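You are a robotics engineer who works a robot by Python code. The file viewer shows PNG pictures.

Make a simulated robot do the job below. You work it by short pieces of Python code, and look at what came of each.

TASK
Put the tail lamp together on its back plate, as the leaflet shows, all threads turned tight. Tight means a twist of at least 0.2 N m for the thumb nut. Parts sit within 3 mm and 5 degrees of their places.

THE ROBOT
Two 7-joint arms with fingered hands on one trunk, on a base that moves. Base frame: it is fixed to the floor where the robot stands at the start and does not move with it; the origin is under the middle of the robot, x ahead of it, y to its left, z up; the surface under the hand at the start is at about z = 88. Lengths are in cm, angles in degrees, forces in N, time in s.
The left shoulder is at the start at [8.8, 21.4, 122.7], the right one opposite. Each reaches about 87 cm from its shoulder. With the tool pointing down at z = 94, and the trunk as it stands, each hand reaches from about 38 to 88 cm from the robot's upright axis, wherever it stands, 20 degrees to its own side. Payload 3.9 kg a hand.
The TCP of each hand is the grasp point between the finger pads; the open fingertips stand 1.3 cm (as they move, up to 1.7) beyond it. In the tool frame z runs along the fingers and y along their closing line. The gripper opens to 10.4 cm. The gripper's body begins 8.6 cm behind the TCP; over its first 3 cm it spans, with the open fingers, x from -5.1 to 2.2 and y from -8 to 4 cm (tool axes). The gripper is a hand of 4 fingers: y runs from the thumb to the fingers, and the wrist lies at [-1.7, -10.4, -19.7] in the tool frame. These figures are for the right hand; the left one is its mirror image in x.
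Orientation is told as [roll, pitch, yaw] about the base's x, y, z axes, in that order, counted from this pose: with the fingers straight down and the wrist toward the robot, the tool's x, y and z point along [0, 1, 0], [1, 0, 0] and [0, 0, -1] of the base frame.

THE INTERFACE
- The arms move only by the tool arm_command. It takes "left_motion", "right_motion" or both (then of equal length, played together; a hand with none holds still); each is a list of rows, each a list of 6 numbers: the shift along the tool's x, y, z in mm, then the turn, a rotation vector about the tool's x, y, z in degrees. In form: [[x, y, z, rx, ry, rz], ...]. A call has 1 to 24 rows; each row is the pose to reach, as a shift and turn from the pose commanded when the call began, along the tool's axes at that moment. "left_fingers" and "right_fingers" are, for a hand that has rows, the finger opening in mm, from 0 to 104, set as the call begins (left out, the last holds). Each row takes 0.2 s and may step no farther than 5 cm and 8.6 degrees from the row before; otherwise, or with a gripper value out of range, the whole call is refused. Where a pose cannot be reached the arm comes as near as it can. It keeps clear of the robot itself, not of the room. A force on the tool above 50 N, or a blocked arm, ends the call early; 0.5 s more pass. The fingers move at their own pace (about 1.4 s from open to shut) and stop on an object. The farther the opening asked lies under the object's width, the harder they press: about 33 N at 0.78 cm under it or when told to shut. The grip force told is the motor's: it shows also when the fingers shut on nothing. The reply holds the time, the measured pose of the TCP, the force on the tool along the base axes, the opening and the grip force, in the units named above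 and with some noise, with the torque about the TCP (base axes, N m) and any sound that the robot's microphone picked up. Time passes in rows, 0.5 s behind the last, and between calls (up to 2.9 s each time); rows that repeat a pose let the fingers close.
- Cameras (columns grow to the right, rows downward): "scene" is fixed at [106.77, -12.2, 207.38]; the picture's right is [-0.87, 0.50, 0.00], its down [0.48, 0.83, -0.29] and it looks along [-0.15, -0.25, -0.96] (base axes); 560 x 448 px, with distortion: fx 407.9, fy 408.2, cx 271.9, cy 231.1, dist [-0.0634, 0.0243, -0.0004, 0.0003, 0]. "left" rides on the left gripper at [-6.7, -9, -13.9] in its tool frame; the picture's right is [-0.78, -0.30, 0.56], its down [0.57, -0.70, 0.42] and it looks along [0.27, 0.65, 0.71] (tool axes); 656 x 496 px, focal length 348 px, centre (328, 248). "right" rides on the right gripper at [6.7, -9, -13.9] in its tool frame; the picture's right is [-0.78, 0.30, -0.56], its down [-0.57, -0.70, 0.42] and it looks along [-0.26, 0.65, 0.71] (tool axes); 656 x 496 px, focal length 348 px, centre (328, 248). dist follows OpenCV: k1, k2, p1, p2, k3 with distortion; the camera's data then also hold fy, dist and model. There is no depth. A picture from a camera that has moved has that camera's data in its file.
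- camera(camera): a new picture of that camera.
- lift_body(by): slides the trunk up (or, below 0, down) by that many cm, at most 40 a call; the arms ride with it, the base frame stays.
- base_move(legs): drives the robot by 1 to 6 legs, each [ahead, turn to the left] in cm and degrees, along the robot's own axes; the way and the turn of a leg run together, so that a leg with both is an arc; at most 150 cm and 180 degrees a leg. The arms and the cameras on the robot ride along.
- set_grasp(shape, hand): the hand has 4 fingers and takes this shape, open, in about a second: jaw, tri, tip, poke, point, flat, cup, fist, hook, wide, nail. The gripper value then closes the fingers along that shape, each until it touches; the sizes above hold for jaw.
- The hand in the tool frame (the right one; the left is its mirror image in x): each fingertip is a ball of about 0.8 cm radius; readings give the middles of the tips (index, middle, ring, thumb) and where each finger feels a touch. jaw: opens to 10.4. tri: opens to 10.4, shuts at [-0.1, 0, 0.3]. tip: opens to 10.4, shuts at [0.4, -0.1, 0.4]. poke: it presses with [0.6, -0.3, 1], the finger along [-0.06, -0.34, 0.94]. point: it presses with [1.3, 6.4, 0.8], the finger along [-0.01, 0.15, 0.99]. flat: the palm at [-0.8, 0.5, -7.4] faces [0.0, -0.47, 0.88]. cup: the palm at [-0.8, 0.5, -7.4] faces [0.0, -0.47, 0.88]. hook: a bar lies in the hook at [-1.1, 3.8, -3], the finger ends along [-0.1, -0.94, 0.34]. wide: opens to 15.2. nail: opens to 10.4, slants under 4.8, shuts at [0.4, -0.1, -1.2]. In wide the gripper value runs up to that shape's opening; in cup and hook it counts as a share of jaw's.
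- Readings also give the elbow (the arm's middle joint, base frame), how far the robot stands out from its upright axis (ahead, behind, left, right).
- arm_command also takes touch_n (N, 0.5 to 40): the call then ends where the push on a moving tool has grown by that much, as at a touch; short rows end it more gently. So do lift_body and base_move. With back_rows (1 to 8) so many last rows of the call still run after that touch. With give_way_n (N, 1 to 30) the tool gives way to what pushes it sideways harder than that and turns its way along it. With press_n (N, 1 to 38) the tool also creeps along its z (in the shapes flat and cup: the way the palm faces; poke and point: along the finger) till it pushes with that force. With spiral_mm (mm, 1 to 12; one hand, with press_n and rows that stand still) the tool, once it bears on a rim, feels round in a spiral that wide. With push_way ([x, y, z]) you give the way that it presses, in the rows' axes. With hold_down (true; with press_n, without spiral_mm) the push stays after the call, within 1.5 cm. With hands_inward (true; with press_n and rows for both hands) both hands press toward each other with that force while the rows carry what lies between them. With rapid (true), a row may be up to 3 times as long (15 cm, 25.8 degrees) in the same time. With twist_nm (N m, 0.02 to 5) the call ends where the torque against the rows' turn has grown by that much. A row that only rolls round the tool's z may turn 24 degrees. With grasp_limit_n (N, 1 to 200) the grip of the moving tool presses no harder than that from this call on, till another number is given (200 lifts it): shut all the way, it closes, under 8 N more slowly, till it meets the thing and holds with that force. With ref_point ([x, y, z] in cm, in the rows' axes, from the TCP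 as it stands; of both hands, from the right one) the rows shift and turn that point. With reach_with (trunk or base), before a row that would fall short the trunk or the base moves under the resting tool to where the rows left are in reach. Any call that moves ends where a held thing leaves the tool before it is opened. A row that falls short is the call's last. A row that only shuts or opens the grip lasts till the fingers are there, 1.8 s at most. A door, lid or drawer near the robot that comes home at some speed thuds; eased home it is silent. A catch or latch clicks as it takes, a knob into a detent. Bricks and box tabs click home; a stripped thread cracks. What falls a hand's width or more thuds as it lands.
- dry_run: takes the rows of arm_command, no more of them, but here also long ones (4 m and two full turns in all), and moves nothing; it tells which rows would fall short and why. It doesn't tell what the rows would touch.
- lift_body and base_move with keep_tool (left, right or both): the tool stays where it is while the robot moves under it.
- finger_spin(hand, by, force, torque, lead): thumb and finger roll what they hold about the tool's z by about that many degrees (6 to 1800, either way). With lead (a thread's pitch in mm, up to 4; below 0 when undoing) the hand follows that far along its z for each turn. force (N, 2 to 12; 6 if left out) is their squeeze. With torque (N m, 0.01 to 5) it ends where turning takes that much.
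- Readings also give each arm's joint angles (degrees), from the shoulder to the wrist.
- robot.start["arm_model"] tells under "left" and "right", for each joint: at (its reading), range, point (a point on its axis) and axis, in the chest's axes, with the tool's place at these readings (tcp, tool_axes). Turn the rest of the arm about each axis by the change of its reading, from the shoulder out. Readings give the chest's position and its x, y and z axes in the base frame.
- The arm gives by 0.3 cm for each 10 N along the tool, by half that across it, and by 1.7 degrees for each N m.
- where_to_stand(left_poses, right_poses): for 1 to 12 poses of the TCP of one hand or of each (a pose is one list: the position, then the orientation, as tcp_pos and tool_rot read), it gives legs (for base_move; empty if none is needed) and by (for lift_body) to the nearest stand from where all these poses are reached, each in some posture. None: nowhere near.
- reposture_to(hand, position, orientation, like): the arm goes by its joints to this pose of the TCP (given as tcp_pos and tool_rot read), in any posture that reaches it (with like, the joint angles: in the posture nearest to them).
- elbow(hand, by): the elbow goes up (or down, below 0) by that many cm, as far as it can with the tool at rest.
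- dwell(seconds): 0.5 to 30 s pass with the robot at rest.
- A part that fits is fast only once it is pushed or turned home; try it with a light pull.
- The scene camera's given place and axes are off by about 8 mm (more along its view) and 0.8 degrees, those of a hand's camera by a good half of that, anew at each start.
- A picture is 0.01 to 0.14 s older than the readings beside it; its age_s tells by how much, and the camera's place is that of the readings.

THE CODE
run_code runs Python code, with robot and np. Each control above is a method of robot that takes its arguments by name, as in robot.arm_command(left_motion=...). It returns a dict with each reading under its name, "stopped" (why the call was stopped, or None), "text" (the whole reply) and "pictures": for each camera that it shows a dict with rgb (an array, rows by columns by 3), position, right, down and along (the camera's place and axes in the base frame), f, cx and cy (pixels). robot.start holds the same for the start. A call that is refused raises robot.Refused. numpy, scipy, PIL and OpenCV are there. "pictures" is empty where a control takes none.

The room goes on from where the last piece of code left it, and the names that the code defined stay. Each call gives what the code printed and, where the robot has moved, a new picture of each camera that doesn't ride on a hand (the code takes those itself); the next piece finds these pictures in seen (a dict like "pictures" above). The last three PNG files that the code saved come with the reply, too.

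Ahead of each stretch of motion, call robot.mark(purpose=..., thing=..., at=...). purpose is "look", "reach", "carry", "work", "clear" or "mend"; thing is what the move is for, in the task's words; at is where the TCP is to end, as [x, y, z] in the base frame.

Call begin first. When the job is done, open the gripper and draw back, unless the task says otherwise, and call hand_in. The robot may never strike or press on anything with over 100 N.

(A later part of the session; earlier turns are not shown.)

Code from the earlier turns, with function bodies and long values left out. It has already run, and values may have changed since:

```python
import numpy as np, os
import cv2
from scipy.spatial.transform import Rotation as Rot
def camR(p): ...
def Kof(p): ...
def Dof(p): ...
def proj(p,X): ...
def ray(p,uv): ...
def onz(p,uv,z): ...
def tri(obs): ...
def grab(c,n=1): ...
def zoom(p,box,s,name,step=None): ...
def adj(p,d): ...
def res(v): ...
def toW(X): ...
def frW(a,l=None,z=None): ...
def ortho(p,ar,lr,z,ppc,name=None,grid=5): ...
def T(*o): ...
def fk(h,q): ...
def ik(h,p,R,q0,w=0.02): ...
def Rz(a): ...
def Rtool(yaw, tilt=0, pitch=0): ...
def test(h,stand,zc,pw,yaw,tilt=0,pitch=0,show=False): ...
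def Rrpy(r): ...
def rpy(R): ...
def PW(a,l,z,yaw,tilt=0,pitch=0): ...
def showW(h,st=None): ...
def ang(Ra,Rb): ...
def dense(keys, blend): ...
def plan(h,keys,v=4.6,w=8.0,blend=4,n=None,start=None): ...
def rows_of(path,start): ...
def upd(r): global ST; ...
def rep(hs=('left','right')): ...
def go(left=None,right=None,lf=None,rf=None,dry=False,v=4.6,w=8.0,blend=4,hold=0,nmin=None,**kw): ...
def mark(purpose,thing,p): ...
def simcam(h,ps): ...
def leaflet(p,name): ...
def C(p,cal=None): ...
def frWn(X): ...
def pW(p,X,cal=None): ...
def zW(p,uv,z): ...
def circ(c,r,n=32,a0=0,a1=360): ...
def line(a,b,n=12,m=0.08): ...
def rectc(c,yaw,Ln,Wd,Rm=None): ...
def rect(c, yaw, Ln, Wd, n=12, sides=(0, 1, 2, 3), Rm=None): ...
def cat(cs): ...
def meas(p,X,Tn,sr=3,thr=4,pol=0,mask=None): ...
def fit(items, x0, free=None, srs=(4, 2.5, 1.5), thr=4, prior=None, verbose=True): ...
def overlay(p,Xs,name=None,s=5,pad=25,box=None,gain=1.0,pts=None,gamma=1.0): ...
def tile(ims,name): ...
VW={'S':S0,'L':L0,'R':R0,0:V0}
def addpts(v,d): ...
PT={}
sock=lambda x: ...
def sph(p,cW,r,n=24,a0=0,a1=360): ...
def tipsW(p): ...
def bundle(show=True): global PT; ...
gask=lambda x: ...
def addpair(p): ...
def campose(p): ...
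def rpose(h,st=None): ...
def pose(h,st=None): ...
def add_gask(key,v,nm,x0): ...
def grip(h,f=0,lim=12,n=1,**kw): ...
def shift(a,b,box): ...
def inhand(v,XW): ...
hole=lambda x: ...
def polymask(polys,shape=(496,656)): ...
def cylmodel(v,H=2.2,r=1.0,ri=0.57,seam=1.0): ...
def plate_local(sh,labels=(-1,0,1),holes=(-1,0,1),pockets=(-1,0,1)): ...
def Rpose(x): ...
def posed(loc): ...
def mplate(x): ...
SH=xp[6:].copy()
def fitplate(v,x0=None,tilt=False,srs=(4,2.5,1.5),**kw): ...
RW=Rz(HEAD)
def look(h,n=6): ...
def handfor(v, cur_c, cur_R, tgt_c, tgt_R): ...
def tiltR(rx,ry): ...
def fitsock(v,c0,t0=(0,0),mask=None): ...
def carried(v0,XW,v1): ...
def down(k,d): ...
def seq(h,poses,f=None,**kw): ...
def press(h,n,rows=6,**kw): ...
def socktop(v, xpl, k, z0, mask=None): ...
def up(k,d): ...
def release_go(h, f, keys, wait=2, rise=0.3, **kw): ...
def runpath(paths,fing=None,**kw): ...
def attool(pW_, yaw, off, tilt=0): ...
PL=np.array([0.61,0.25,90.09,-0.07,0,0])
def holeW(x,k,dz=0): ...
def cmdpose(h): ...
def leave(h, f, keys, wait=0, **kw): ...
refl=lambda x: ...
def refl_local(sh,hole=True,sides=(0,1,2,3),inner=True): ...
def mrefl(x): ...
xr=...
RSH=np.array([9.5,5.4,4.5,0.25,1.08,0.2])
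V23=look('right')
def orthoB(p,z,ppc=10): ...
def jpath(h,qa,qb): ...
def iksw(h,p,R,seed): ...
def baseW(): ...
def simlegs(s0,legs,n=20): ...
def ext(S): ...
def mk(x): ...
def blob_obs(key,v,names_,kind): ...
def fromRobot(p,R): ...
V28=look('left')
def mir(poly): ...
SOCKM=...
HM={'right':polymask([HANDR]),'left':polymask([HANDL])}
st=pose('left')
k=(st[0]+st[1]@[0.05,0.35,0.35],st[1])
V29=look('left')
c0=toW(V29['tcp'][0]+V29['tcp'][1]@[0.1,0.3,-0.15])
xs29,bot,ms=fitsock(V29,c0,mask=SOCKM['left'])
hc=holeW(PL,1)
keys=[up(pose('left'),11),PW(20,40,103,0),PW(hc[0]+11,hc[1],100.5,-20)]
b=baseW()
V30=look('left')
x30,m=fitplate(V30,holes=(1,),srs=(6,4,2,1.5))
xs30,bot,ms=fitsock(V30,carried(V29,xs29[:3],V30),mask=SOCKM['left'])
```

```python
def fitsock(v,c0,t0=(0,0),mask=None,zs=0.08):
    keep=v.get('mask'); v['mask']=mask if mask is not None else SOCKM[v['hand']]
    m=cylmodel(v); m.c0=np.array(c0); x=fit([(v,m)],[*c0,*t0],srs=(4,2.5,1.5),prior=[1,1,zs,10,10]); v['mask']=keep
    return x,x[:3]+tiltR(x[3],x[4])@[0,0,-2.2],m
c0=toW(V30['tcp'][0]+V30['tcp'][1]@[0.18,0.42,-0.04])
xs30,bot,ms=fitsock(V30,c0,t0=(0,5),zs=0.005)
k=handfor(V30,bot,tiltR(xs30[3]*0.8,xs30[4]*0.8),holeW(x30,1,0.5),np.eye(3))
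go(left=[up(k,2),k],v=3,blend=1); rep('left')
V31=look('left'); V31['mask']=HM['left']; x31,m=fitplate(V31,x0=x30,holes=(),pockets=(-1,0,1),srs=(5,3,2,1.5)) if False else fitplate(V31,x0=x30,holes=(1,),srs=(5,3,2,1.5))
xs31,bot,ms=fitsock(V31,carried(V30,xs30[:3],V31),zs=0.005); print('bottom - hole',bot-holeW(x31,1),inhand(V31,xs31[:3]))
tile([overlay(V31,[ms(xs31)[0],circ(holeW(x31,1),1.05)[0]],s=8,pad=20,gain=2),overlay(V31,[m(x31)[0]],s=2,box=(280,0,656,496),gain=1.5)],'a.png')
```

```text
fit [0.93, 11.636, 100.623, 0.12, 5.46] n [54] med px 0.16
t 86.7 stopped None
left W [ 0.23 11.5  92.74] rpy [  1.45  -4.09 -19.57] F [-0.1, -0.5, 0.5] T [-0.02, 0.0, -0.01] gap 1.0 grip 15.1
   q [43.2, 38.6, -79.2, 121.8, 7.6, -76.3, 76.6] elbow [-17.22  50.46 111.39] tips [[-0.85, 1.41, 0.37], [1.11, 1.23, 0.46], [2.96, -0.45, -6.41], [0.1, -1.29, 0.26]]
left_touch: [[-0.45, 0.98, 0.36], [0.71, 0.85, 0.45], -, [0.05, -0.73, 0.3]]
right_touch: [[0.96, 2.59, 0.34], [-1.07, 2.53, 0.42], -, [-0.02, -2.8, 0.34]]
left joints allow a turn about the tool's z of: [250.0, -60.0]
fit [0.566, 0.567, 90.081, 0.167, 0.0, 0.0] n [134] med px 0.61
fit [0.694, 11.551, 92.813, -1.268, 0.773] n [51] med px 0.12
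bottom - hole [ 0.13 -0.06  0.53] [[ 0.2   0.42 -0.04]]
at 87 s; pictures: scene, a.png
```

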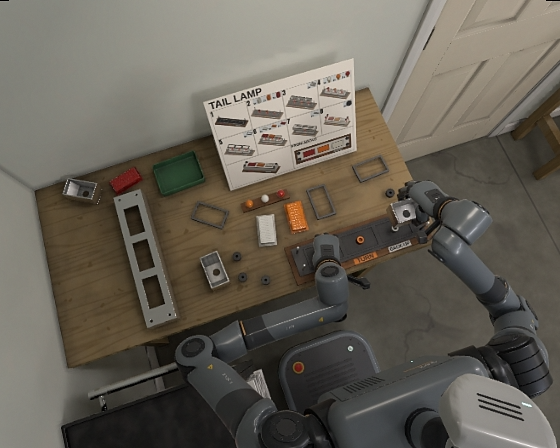

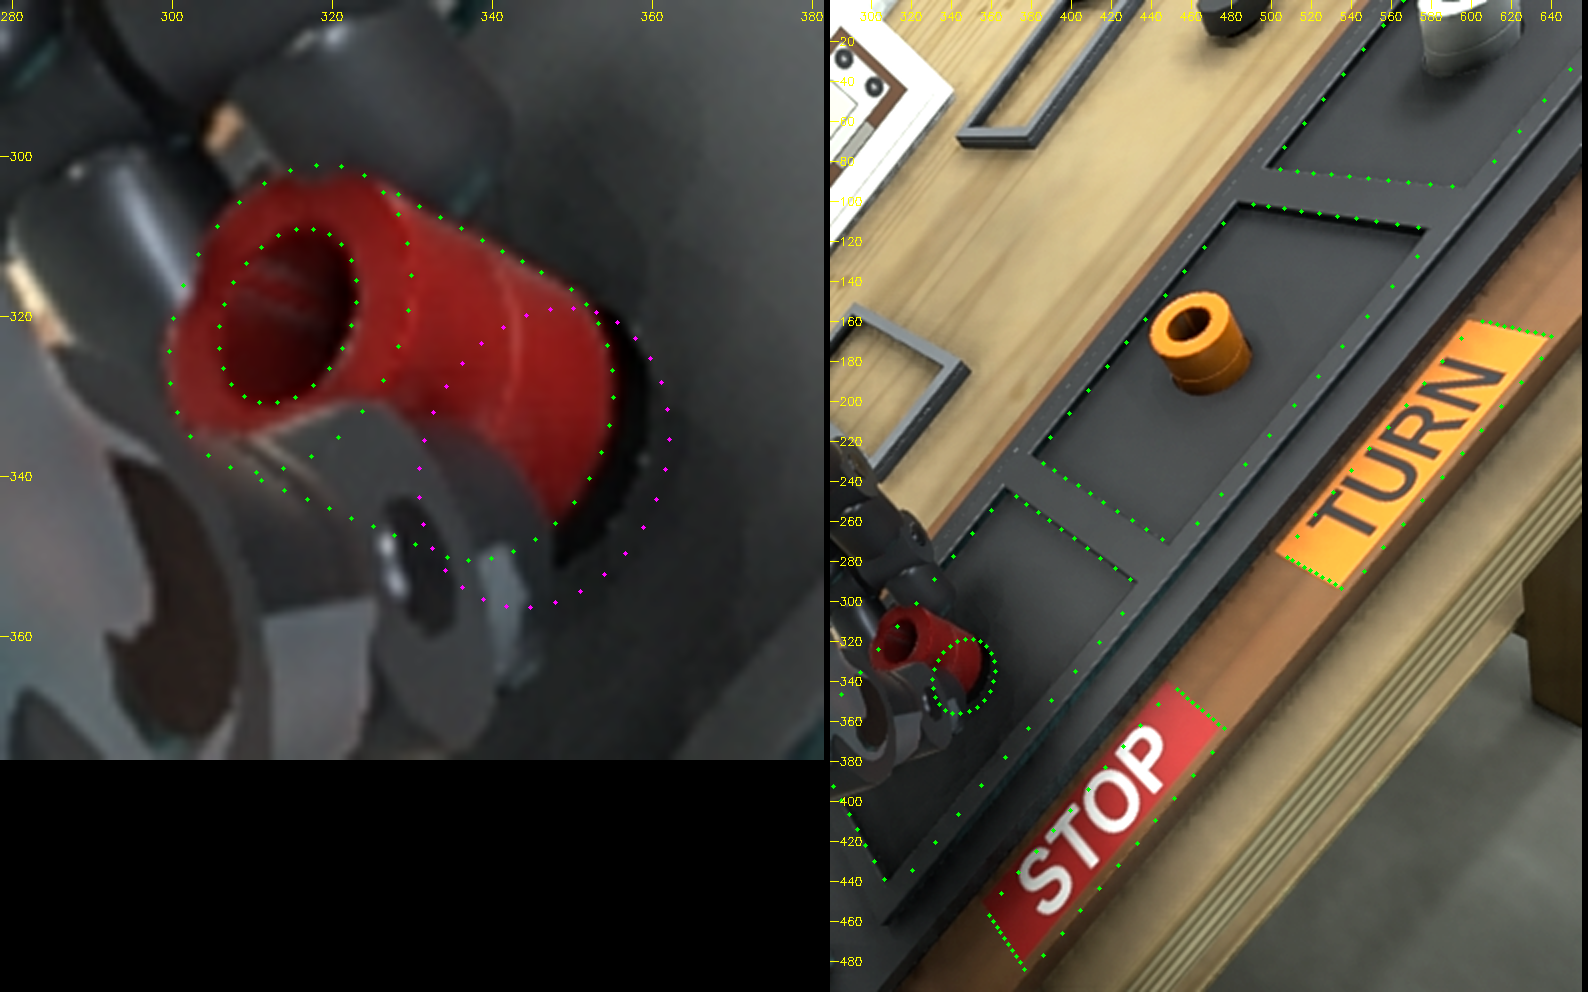

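```python
def coarse(v,m,x0,idx=(0,1),rng=0.5,st=0.08,cap=25):
    img=cv2.GaussianBlur(v['rgb'].astype(np.float32),(0,0),0.7)
    gx=cv2.Sobel(img,cv2.CV_32F,1,0,ksize=3)/8; gy=cv2.Sobel(img,cv2.CV_32F,0,1,ksize=3)/8
    X,Tn=m(np.array(x0,float)); uv=pW(v,X); t=pW(v,X+Tn*0.05)-uv; t/=np.linalg.norm(t,axis=1)[:,None]; nn=np.stack([-t[:,1],t[:,0]],1)
    H_,W_=img.shape[:2]; ok=(uv[:,0]>8)&(uv[:,0]<W_-9)&(uv[:,1]>8)&(uv[:,1]<H_-9)
    if v.get('mask') is not None: ok&=~v['mask'][np.clip(uv[:,1].astype(int),0,H_-1),np.clip(uv[:,0].astype(int),0,W_-1)]
    best=(-1,None); g=np.arange(-rng,rng+1e-6,st)
    for da in g:
        for dl in g:
            x=np.array(x0,float); x[idx[0]]+=da; x[idx[1]]+=dl
            u=pW(v,m(x)[0])[ok].astype(np.float32)
            a=cv2.remap(gx,u[:,:1],u[:,1:],cv2.INTER_LINEAR)[:,0]; b=cv2.remap(gy,u[:,:1],u[:,1:],cv2.INTER_LINEAR)[:,0]
            sc=np.sqrt(np.minimum(np.linalg.norm(a*nn[ok,:1]+b*nn[ok,1:],axis=1),cap)).mean()
            if sc>best[0]: best=(sc,x)
    return best[1]
def fitplate(v,x0=None,tilt=False,srs=(2.5,2,1.5),**kw):
    m=posed(plate_local(SH,**kw)); x0=coarse(v,m,PL if x0 is None else x0)
    return fit([(v,m)],x0,free=range(6) if tilt else range(4),srs=srs,thr=3,prior=[.3,.3,.15,.5,.3,.3]),m
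PL=np.array([0.64,0.35,90.0,-0.07,0,0])
x31,m=fitplate(V31,holes=(1,)); x31t,m=fitplate(V31,holes=(1,),tilt=True)
print('bottom - hole',bot-holeW(x31,1),bot-holeW(x31t,1))
tile([overlay(V31,[ms(xs31)[0],circ(holeW(x31t,1),1.05)[0]],s=8,pad=20,gain=2),overlay(V31,[m(x31t)[0]],s=2,box=(280,0,656,496),gain=1.5)],'a.png')
```

```text
fit [0.759, 0.544, 90.046, -0.144, 0.0, 0.0] n [170] med px 0.26
fit [0.763, 0.544, 90.047, -0.172, -0.039, -0.24] n [170] med px 0.24
bottom - hole [-0.12 -0.04  0.57] [-0.13 -0.04  0.57]
at 87 s; pictures: a.png
```

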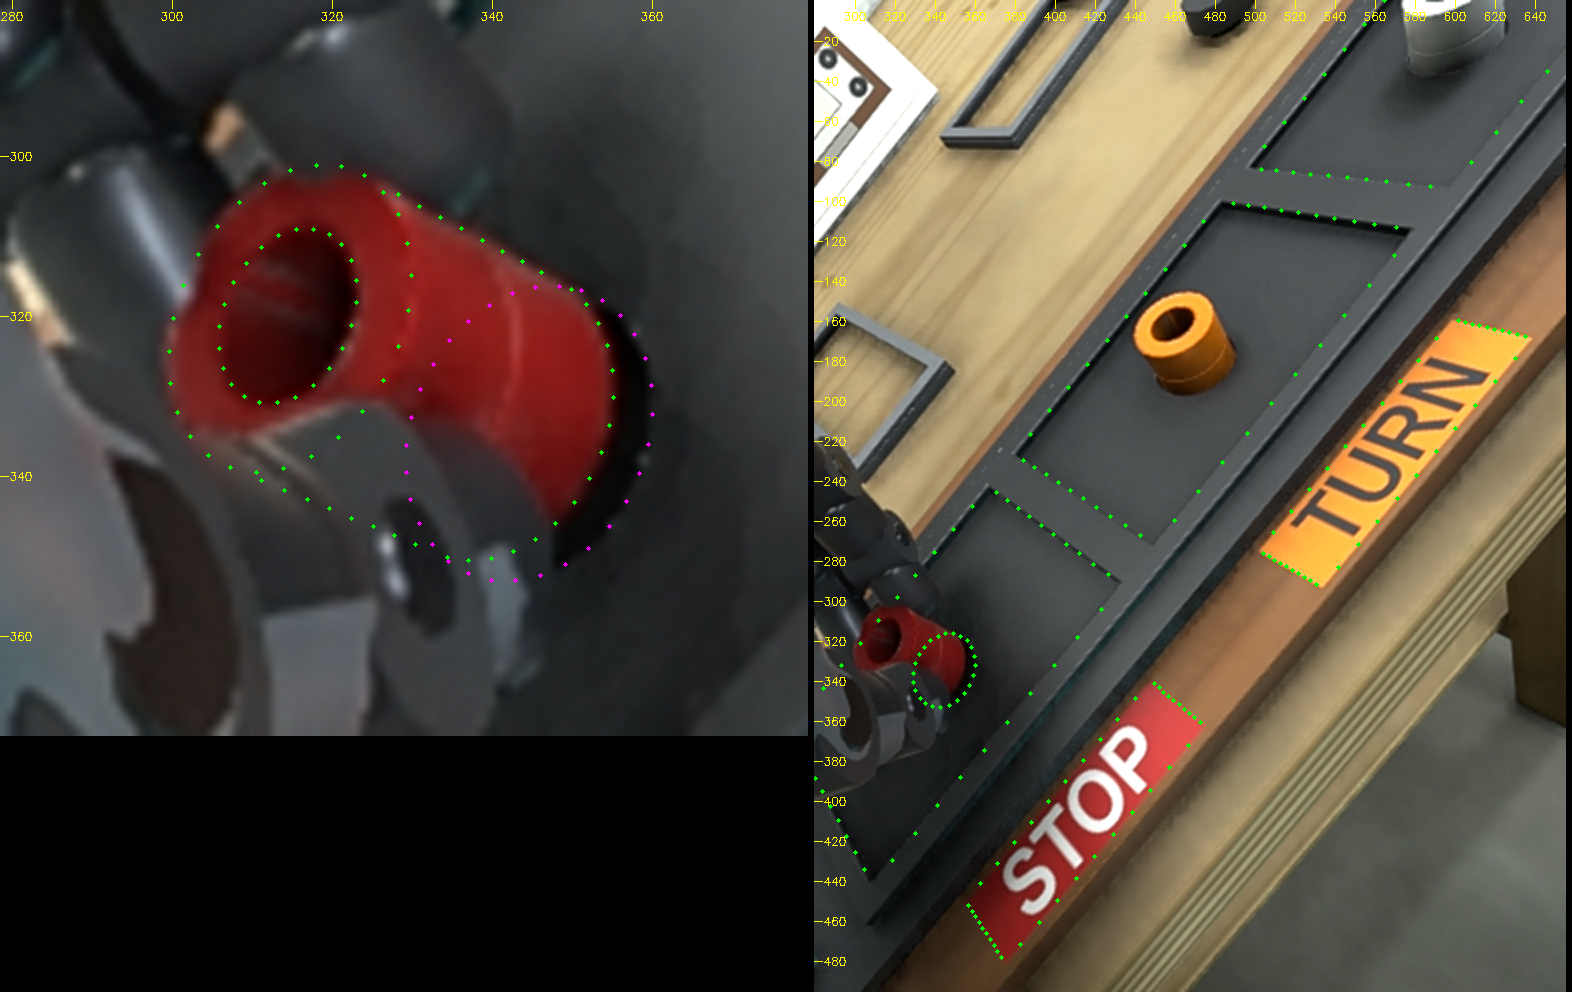

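```python
k=handfor(V31,bot,tiltR(xs31[3]*0.5,xs31[4]*0.5),holeW(x31,1,0.25)+[0.02,0.02,0],np.eye(3))
mark('work','red socket',down(k,0.75))
seq('left',[up(k,0.1),k],grasp_limit_n=18)
press('left',12,4,spiral_mm=3); rep('left')
V32=look('left'); V32['mask']=HM['left']; x32,m=fitplate(V32,holes=(1,))
xt,mt=socktop(V32,x32,1,1.75,SOCKM['left'])
overlay(V32,[mt(xt)[0],circ(holeW(x32,1),1.05)[0]],'a.png',s=8,pad=20,gain=2);
```

```text
t 100.3 stopped stopped in row 4 (left hand): it sank and bears again, or is held from two sides; the commanded pose is now the measured one
left W [ 0.5  11.46 91.31] rpy [  2.04  -4.49 -19.56] F [0.5, 2.0, 1.0] T [-0.01, -0.06, 0.02] gap 1.04 grip 18.0
   q [41.1, 37.6, -78.8, 119.7, 5.4, -75.4, 75.5] elbow [-18.03  50.54 110.47] tips [[-0.85, 1.33, 0.31], [1.1, 1.12, 0.35], [2.96, -0.45, -6.41], [0.04, -1.31, 0.17]]
left_mean force: [0.56, -0.39, 4.68]
left_touch: [[-0.44, 0.96, 0.38], [0.66, 0.83, 0.8], -, [-0.01, -0.86, 0.27]]
right_mean force: [-0.06, 0.02, -0.71]
right_touch: [[1.13, 2.63, 0.32], [-1.14, 2.59, 0.37], -, [0.02, -2.79, 0.36]]
left joints allow a turn about the tool's z of: [250.0, -60.0]
the left tool went since the first touch: [0.07, -0.09, 0.02]
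heard: snap
stopped in row 4 (left hand): it sank and bears again, or is held from two sides; the commanded pose is now the measured one
fit [0.748, 0.407, 89.785, -0.127, 0.0, 0.0] n [160] med px 0.26
fit [1.703, -0.61, 2.363] n [30] med px 0.36
at 100 s; pictures: scene, a.png
```

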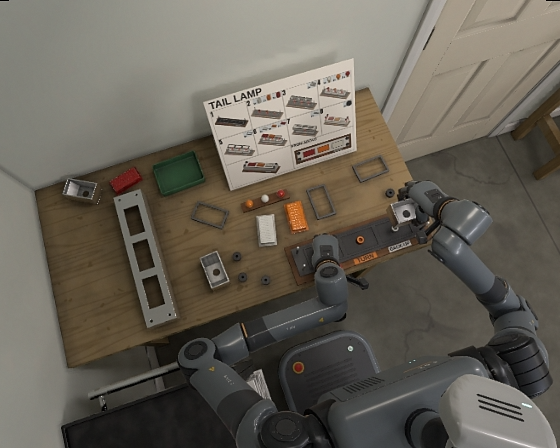

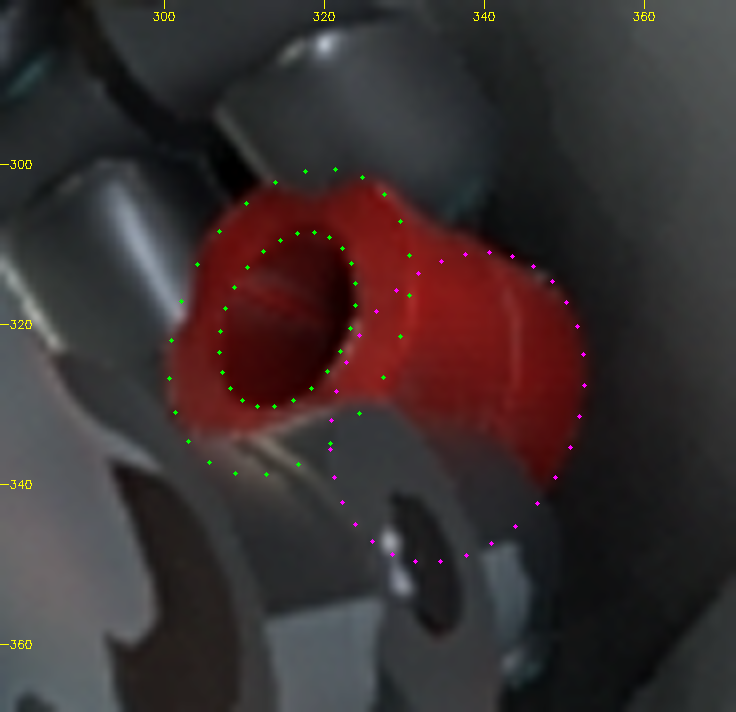

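```python
def boxmodel(v,x0,sh,hole=True,bottom=True):
    Ln,Wd,H,t,r,zf=sh
    o=Rpose(x0).T@(toW(C(v)['position'])-np.array(x0[:3]))
    cs=[rect([0,0,H],0,Ln,Wd,16),rect([0,0,H],0,Ln-2*t,Wd-2*t,16)]
    sides=[i for i,c in enumerate((o[1]>Wd/2+1,o[0]<-Ln/2-1,o[1]<-Wd/2-1,o[0]>Ln/2+1)) if c]
    if bottom and sides: cs.append(rect([0,0,0],0,Ln,Wd,16,sides))
    if hole:
        X,Tn=circ([0,0,zf],r,32); s_=(H-zf)/(o[2]-zf); Q=X+(o-X)*s_; ok=(abs(Q[:,1])<Wd/2-t-0.1)&(abs(Q[:,0])<Ln/2-t-0.1)
        if ok.any(): cs.append((X[ok],Tn[ok]))
    return posed(cat(cs))
REFM_R=[(262,385),(275,370),(295,368),(312,368),(316,350),(335,338),(345,312),(362,288),(385,262),(430,240),(656,240),(656,496),(262,496)]
REFM={'right':polymask([REFM_R]),'left':polymask([[(max(x,0),min(y,496)) for x,y in mir(REFM_R)]])}
def fitrefl(v,x0,prior=(1,1,0.1,5,5,5),free=range(6),srs=(3,2,1.2),co=True,mask=None,**kw):
    keep=v.get('mask'); v['mask']=REFM[v['hand']] if mask is None else mask
    m=boxmodel(v,x0,RSH,**kw); x=np.array(x0,float)
    if co: x=coarse(v,m,x,rng=0.48)
    x=fit([(v,m)],x,free=free,srs=srs,prior=prior); v['mask']=keep; return x,m
def pose2x(c,R):
    z=R[:,2]; ax=np.cross([0,0,1.],z); s_=np.linalg.norm(ax); rv=ax/s_*np.arcsin(s_) if s_>1e-9 else np.zeros(3)
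    Ry=Rot.from_rotvec(-rv).as_matrix()@R
    return np.r_[c,np.degrees(np.arctan2(Ry[1,0],Ry[0,0])),np.degrees(rv[:2])]
def carry_x(v0,x,v1):
    D=RW.T@v1['tcp'][1]@v0['tcp'][1].T@RW
    return pose2x(carried(v0,x[:3],v1),D@Rpose(x))
def toolx(v,x):
    R=v['tcp'][1].T@RW@Rpose(x); return inhand(v,x[:3])[0], np.degrees(np.array([R[0,2],R[1,2],np.arctan(R[1,0]/R[0,0])]))
x23,m=fitrefl(V23,[xr[0],xr[1]-0.2,88,xr[3],0,0]); print(toolx(V23,x23)); a=overlay(V23,[m(x23)[0]],s=4,box=(170,200,380,410))
V33=look('right'); x33,m=fitrefl(V33,carry_x(V23,x23,V33)); print(toolx(V33,x33)); b_=overlay(V33,[m(x33)[0]],s=4,box=(170,200,380,410))
tile([a,b_],'a.png')
```

```text
fit [39.112, -18.193, 88.01, 0.514, 0.126, -0.397] n [110] med px 0.22
(array([-0.19, -0.18,  3.51]), array([0.28, 0.07, 0.59]))
fit [0.641, -9.914, 104.675, -91.596, 0.86, 0.387] n [109] med px 0.21
(array([-0.14, -0.18,  3.3 ]), array([-0.88,  0.44,  1.09]))
at 100 s; pictures: a.png
```

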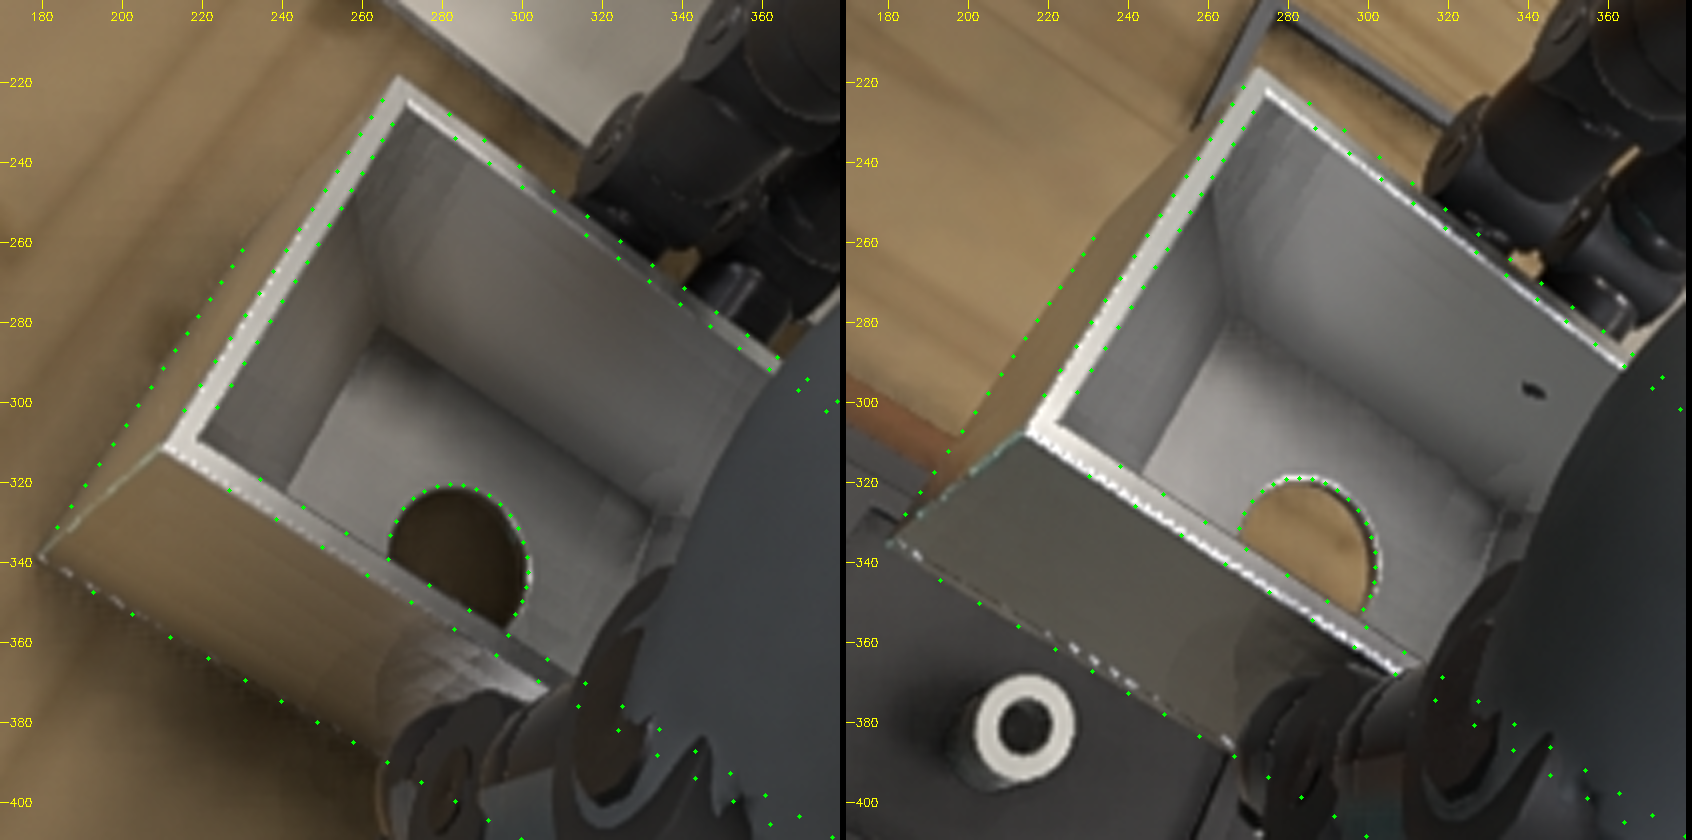

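```python
def Rtarget(xpl,xobj):
    # plate-aligned orientation nearest to the object's (long axis along the plate)
    y=xpl[3]+90+180*np.round((xobj[3]-xpl[3]-90)/180); return Rz(y)
kr=handfor(V33,x33[:3],Rpose(x33),holeW(PL,-1,2.4),Rtarget(PL,x33))
r1=np.mean([PT[n] for n in ('r1FL','r1FR','r1NR','r1NL')],0); d=PT['r1FL']+PT['r1FR']-PT['r1NL']-PT['r1NR']; r1y=np.degrees(np.arctan2(d[1],d[0])); print(r1,r1y)
kl=PW(r1[0],r1[1]+0.3,99,r1y-90)
keysL=[up(pose('left'),9),PW(4,30,101.5,-60),kl]
go(left=keysL,right=[up(kr,3),kr],dry=True)
mark('carry','reflector',down(kr,2.4))
stl=pose('left'); pl=[up(stl,0.05)]+plan('left',keysL,start=up(stl,0.05),blend=4)
pr=plan('right',[up(kr,3),kr],n=len(pl),blend=1.5)
runpath({'left':pl,'right':pr},{'left':30}); rep()
V34=look('right'); V34['mask']=polymask([[(175,340),(225,250),(270,210),(310,245),(350,200),(412,160),(445,154),(656,240),(656,496),(560,496),(480,365),(400,440),(262,430),(262,395)]])
RM={'right':V34['mask']}
x34,m=fitplate(V34,holes=()); xo34,mo=fitrefl(V34,carry_x(V33,x33,V34),co=False); print(toolx(V34,xo34),'bottom-hole',xo34[:3]-holeW(x34,-1))
overlay(V34,[m(x34)[0],mo(xo34)[0],circ(holeW(x34,-1,1.75),1.0)[0]],'a.png',s=2.6,box=(0,60,460,496),gain=1.3);
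```

```text
[ 5.93 42.97 92.54] 4.563442450936889
12 rows: every row is in reach
left fingertips at the last pose, as now bent (base frame): [[110.3, -39.0, 98.7], [110.3, -40.9, 98.6], [111.6, -42.9, 105.4], [112.8, -40.1, 98.8]]
right fingertips at the last pose, as now bent (base frame): [[60.1, -28.0, 95.2], [58.0, -27.6, 95.3], [56.8, -23.9, 102.1], [60.2, -21.4, 95.3]]
t 103.4 stopped None
left W [ 5.85 43.36 99.04] rpy [ -0.06  -0.09 -85.55] F [0.1, 0.1, -0.6] T [0.06, 0.03, 0.03] gap 3.09 grip 0.0
   q [43.9, 83.1, -50.6, 104.6, 120.8, -62.2, -65.3] elbow [-25.67  64.05 127.16] tips [[-0.9, 2.31, 0.36], [1.09, 2.23, 0.42], [3.02, -0.67, -5.43], [-0.03, -2.3, 0.31]]
right W [  0.72 -10.36  95.61] rpy [-0.51 -0.25  1.03] F [-0.1, -1.2, -0.4] T [0.02, -0.02, -0.02] gap 4.58 grip 14.2
   q [-10.3, 35.4, -14.0, 135.3, 13.9, -79.0, 30.3] elbow [-40.42 -23.36 103.83] tips [[0.93, 3.17, 0.45], [-1.1, 3.03, 0.44], [-2.97, -0.33, -6.36], [-0.01, -3.42, 0.23]]
right_touch: [[1.03, 2.61, 0.38], [-1.11, 2.61, 0.45], -, [0.0, -2.73, 0.34]]
left joints allow a turn about the tool's z of: [140.0, -190.0]
right joints allow a turn about the tool's z of: [80.0, -240.0]
fit [0.528, 0.415, 90.034, -0.119, 0.0, 0.0] n [102] med px 0.20
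fit [0.551, -10.514, 92.309, -90.14, 0.44, 0.231] n [109] med px 0.26
(array([-0.12, -0.18,  3.3 ]), array([-0.95,  0.47,  1.17])) bottom-hole [0.05 0.07 2.27]
at 103 s; pictures: scene, a.png
```

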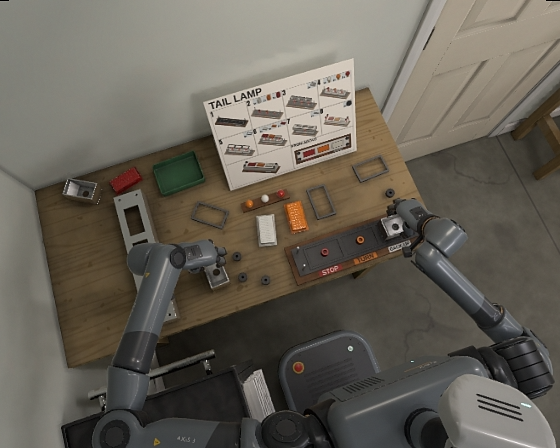

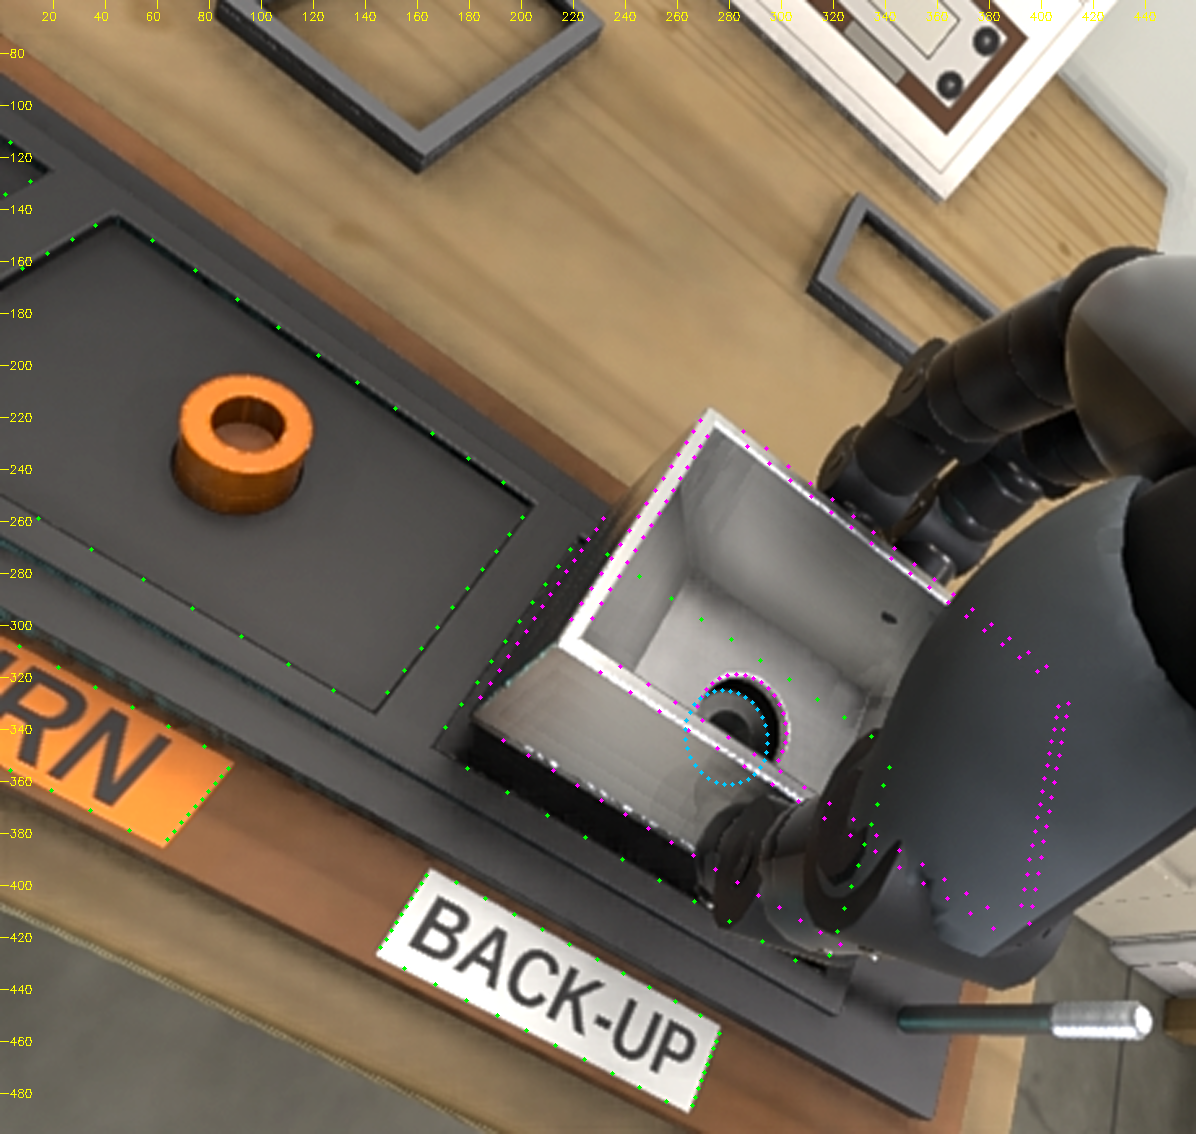

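```python
k=handfor(V34,xo34[:3],Rpose(xo34),holeW(x34,-1,2.0),Rtarget(x34,xo34))
mark('carry','reflector',down(k,2.0))
seq('right',[k]+[down(k,d) for d in (0.2,0.45,0.8,1.2,1.5,1.75,2.0,2.2,2.4)],touch_n=4,grasp_limit_n=20); rep('right')
V35=look('right'); V35['mask']=RM['right']
x35,m=fitplate(V35,holes=()); xo35,mo=fitrefl(V35,carry_x(V34,xo34,V35),co=False); print(toolx(V35,xo35),'bottom-hole',xo35[:3]-holeW(x35,-1))
overlay(V35,[m(x35)[0],mo(xo35)[0],circ(holeW(x35,-1,1.75),1.0)[0]],'a.png',s=5,box=(150,200,380,440),gain=1.3);
```

```text
t 104.8 stopped stopped in row 5 (right hand): the force on the tool changed by as much as was asked; the commanded pose now lies on the row's line, as far along as the tool got
right W [  0.78 -10.56  95.04] rpy [-1.2  -0.44  0.97] F [0.4, 0.3, -0.9] T [0.0, 0.01, 0.01] gap 4.44 grip 20.4
   q [-10.7, 35.4, -14.5, 134.9, 12.7, -78.1, 30.2] elbow [-40.9  -23.57 103.55] tips [[0.93, 3.17, 0.45], [-1.1, 3.03, 0.44], [-2.97, -0.33, -6.36], [-0.03, -3.33, 0.3]]
right_touch: [[0.95, 2.65, 0.32], [-1.1, 2.64, 0.36], -, [-0.16, -2.75, 0.32]]
right joints allow a turn about the tool's z of: [90.0, -240.0]
stopped in row 5 (right hand): the force on the tool changed by as much as was asked; the commanded pose now lies on the row's line, as far along as the tool got
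fit [0.583, 0.36, 89.894, -0.13, 0.0, 0.0] n [101] med px 0.16
fit [0.761, -10.829, 91.586, -89.585, -0.623, -0.256] n [106] med px 0.31
(array([-0.2 , -0.05,  3.46]), array([-0.57,  0.19,  0.55])) bottom-hole [ 0.2  -0.19  1.69]
at 105 s; pictures: scene, a.png
```

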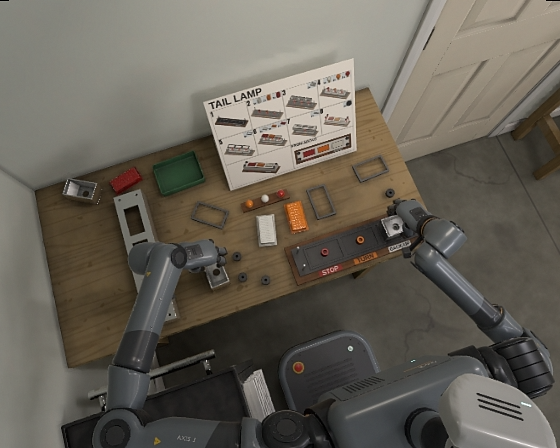

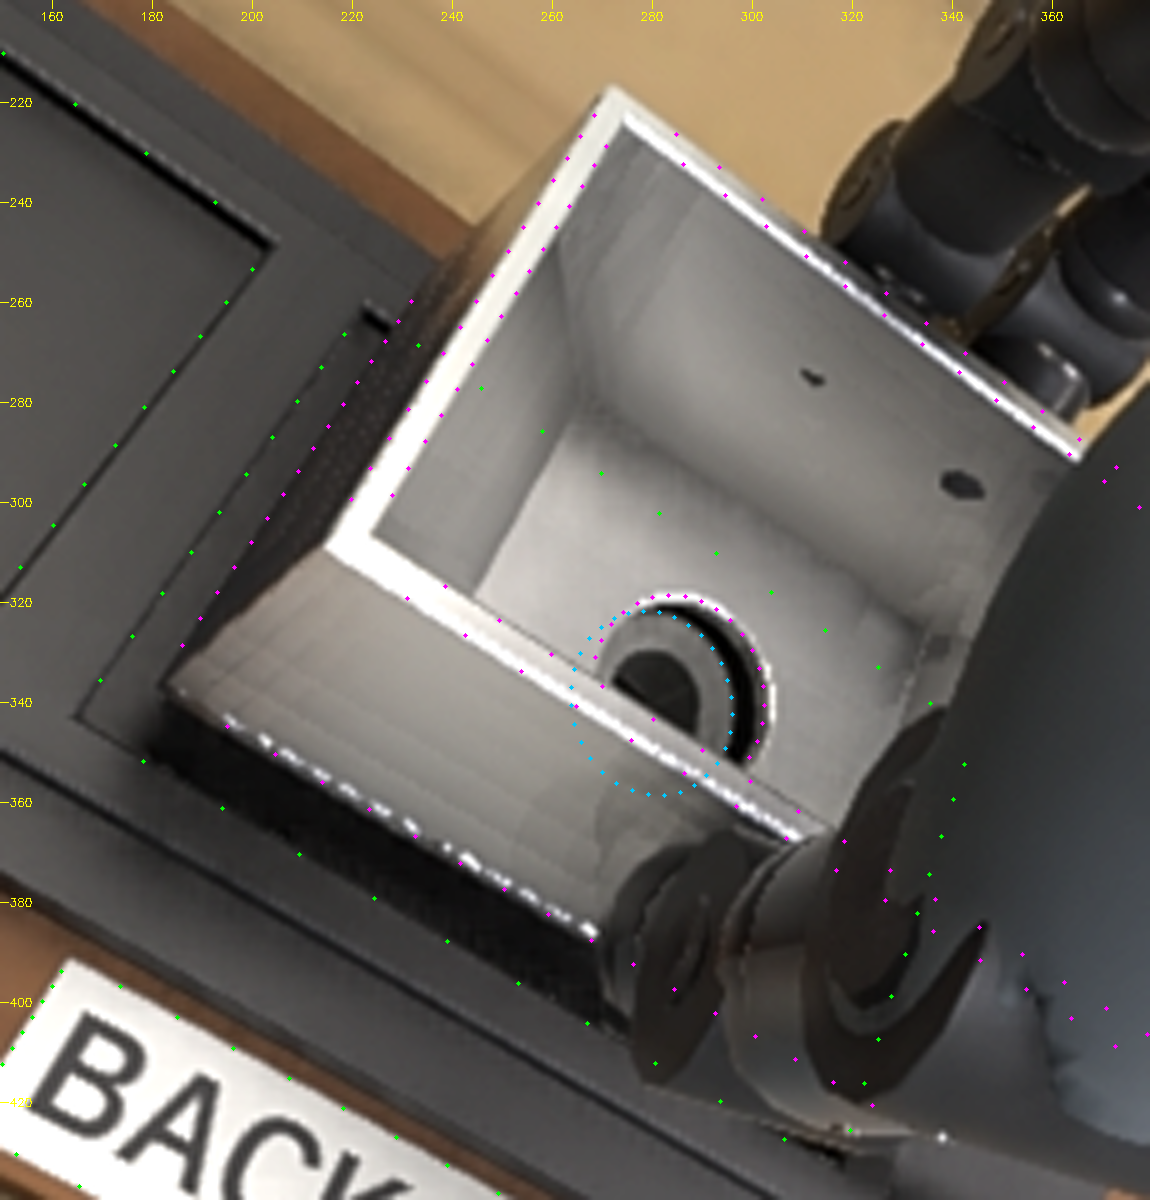

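```python
def slidepress(h,k,n=3,nrow=3,hold=5,**kw):
    st=pose(h); path=[(st[0]+(k[0]-st[0])*t,Rot.from_rotvec(Rot.from_matrix(k[1]@st[1].T).as_rotvec()*t).as_matrix()@st[1]) for t in np.arange(1,nrow+1)/nrow]+[k]*hold
    w=st[1].T@np.array([0,0,-1.])
    return upd(robot.arm_command(**{h+'_motion':rows_of(path,st)},press_n=n,push_way=[float(x) for x in w],**kw))
k=handfor(V35,xo35[:3],Rpose(xo35),xo35[:3]+[-0.2,0.2,0],Rtarget(x35,xo35))
slidepress('right',k,n=2.5,hold=6); rep('right')
V36=look('right'); V36['mask']=RM['right']
x36,m=fitplate(V36,holes=()); xo36,mo=fitrefl(V36,carry_x(V35,xo35,V36),co=False,prior=(1,1,0.01,5,5,5)); print(toolx(V36,xo36),'bottom-hole',xo36[:3]-holeW(x36,-1))
overlay(V36,[m(x36)[0],mo(xo36)[0],circ(holeW(x36,-1,1.75),1.0)[0]],'a.png',s=5,box=(150,200,380,440),gain=1.3);
```

```text
t 107.1 stopped None
right W [  0.72 -10.32  94.72] rpy [-0.61 -0.28  0.48] F [0.3, 0.3, -0.4] T [-0.01, -0.02, -0.02] gap 4.39 grip 19.6
   q [-11.2, 35.0, -14.8, 134.5, 12.4, -77.6, 30.7] elbow [-41.04 -23.14 103.14] tips [[0.93, 3.17, 0.45], [-1.1, 3.03, 0.44], [-2.97, -0.33, -6.36], [-0.07, -3.28, 0.32]]
left_mean force: [-0.03, -0.01, -0.01]
right_mean force: [-0.09, -0.1, -0.31]
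right_touch: [[1.04, 2.63, 0.37], [-1.19, 2.64, 0.41], -, [0.0, -2.8, 0.26]]
right joints allow a turn about the tool's z of: [80.0, -240.0]
fit [0.697, 0.451, 90.067, -0.129, 0.0, 0.0] n [96] med px 0.20
fit [0.729, -10.6, 91.288, -91.364, -1.622, -0.298] n [102] med px 0.27
(array([-0.24, -0.01,  3.44]), array([1.01, 0.  , 1.84])) bottom-hole [ 0.06 -0.05  1.22]
at 107 s; pictures: scene, a.png
```

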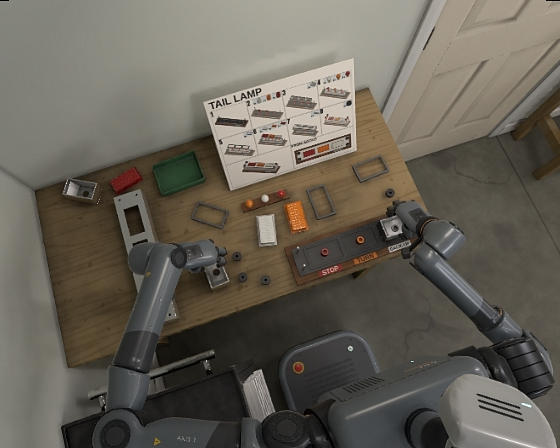

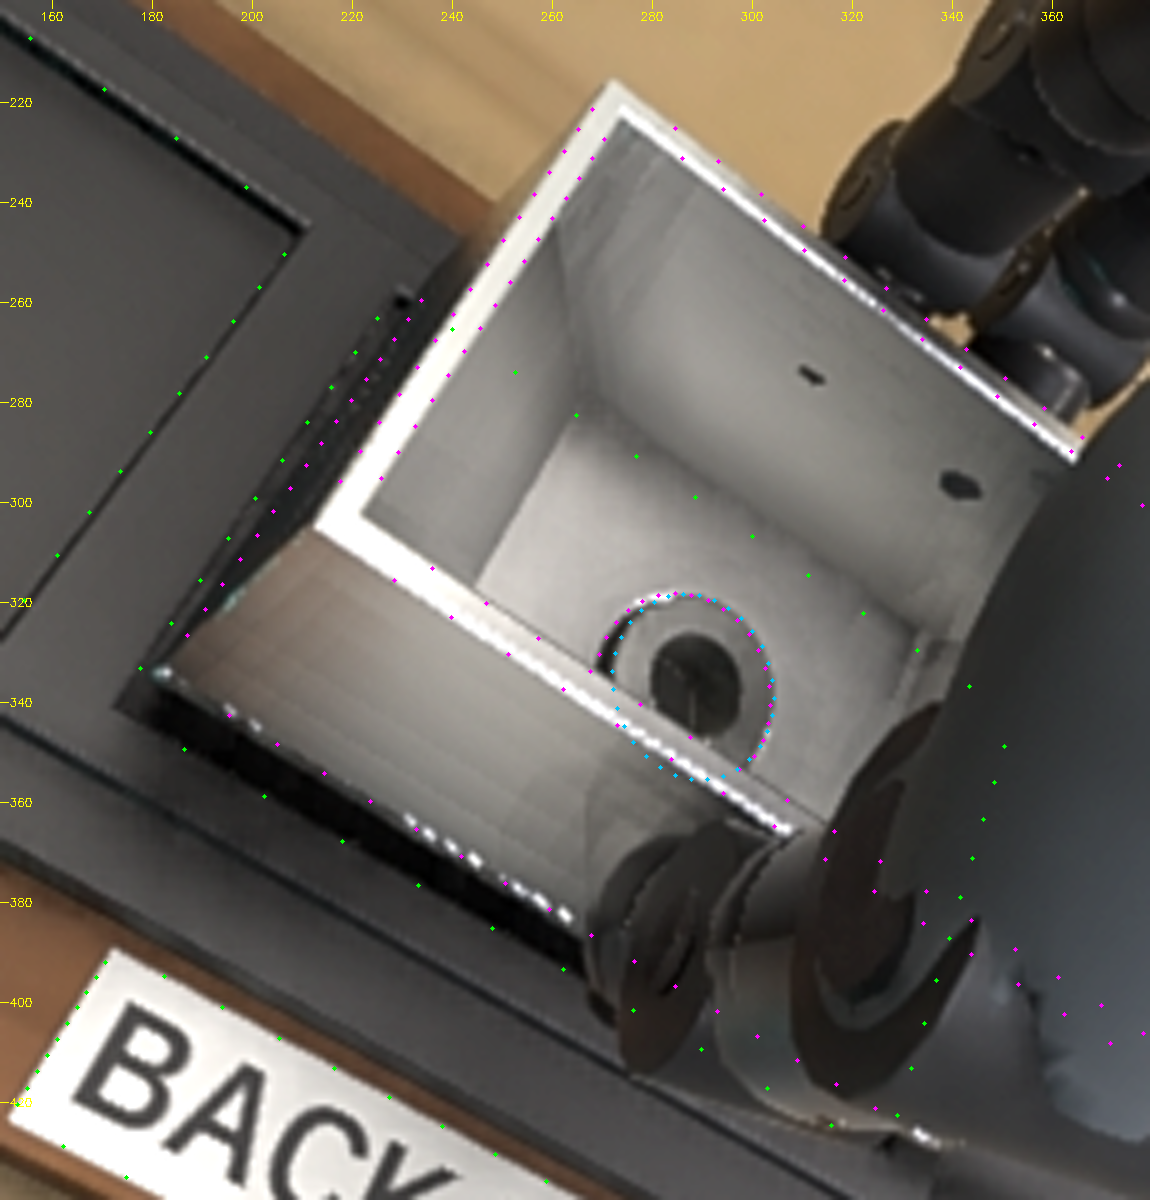

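```python
xm=xo36.copy(); xm[3]=-90.13+(xo36[3]+90.13)*0.7; xm[4:]*=0.6
k=handfor(V36,xo36[:3],Rpose(xm),holeW(x36,-1,0.9),Rtarget(x36,xo36))
seq('right',[k]+[down(k,d) for d in (0.3,0.55,0.8,1.0,1.2,1.4)],touch_n=4); rep('right')
V37=look('right'); V37['mask']=RM['right']
x37,m=fitplate(V37,holes=()); xo37,mo=fitrefl(V37,carry_x(V36,xo36,V37),co=False,prior=(1,1,0.01,5,5,5),bottom=False); print(toolx(V37,xo37),'bottom-hole',xo37[:3]-holeW(x37,-1))
xt,mt=socktop(V37,x37,-1,1.75,REFM['right'])
overlay(V37,[m(x37)[0],mo(xo37)[0],circ(holeW(x37,-1,1.75),1.0)[0]],'a.png',s=5,box=(150,200,380,440),gain=1.3);
```

```text
t 108.8 stopped stopped in row 6 (right hand): the force on the tool changed by as much as was asked; the commanded pose now lies on the row's line, as far along as the tool got
right W [  0.71 -10.4   93.61] rpy [ 0.4  -0.23  1.39] F [-1.3, -0.4, 0.0] T [-0.06, -0.03, 0.0] gap 4.42 grip 19.7
   q [-12.1, 34.8, -14.4, 133.4, 13.6, -75.1, 29.5] elbow [-41.56 -23.06 103.4 ] tips [[1.02, 3.0, 0.36], [-1.1, 3.03, 0.44], [-2.97, -0.33, -6.36], [0.0, -3.43, 0.24]]
right_touch: [[1.07, 2.57, 0.4], [-1.07, 2.65, 0.41], -, [-0.01, -2.91, 0.26]]
right joints allow a turn about the tool's z of: [90.0, -240.0]
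stopped in row 6 (right hand): the force on the tool changed by as much as was asked; the commanded pose now lies on the row's line, as far along as the tool got
fit [0.625, 0.411, 89.921, -0.132, 0.0, 0.0] n [94] med px 0.21
fit [0.594, -10.542, 90.25, -89.809, 1.35, 0.209] n [81] med px 0.23
(array([-0.16, -0.13,  3.36]), array([-0.96,  0.4 ,  1.21])) bottom-hole [-0.01  0.05  0.33]
fit [1.719, 0.512, 0.679] n [48] med px 0.11
at 109 s; pictures: scene, a.png
```

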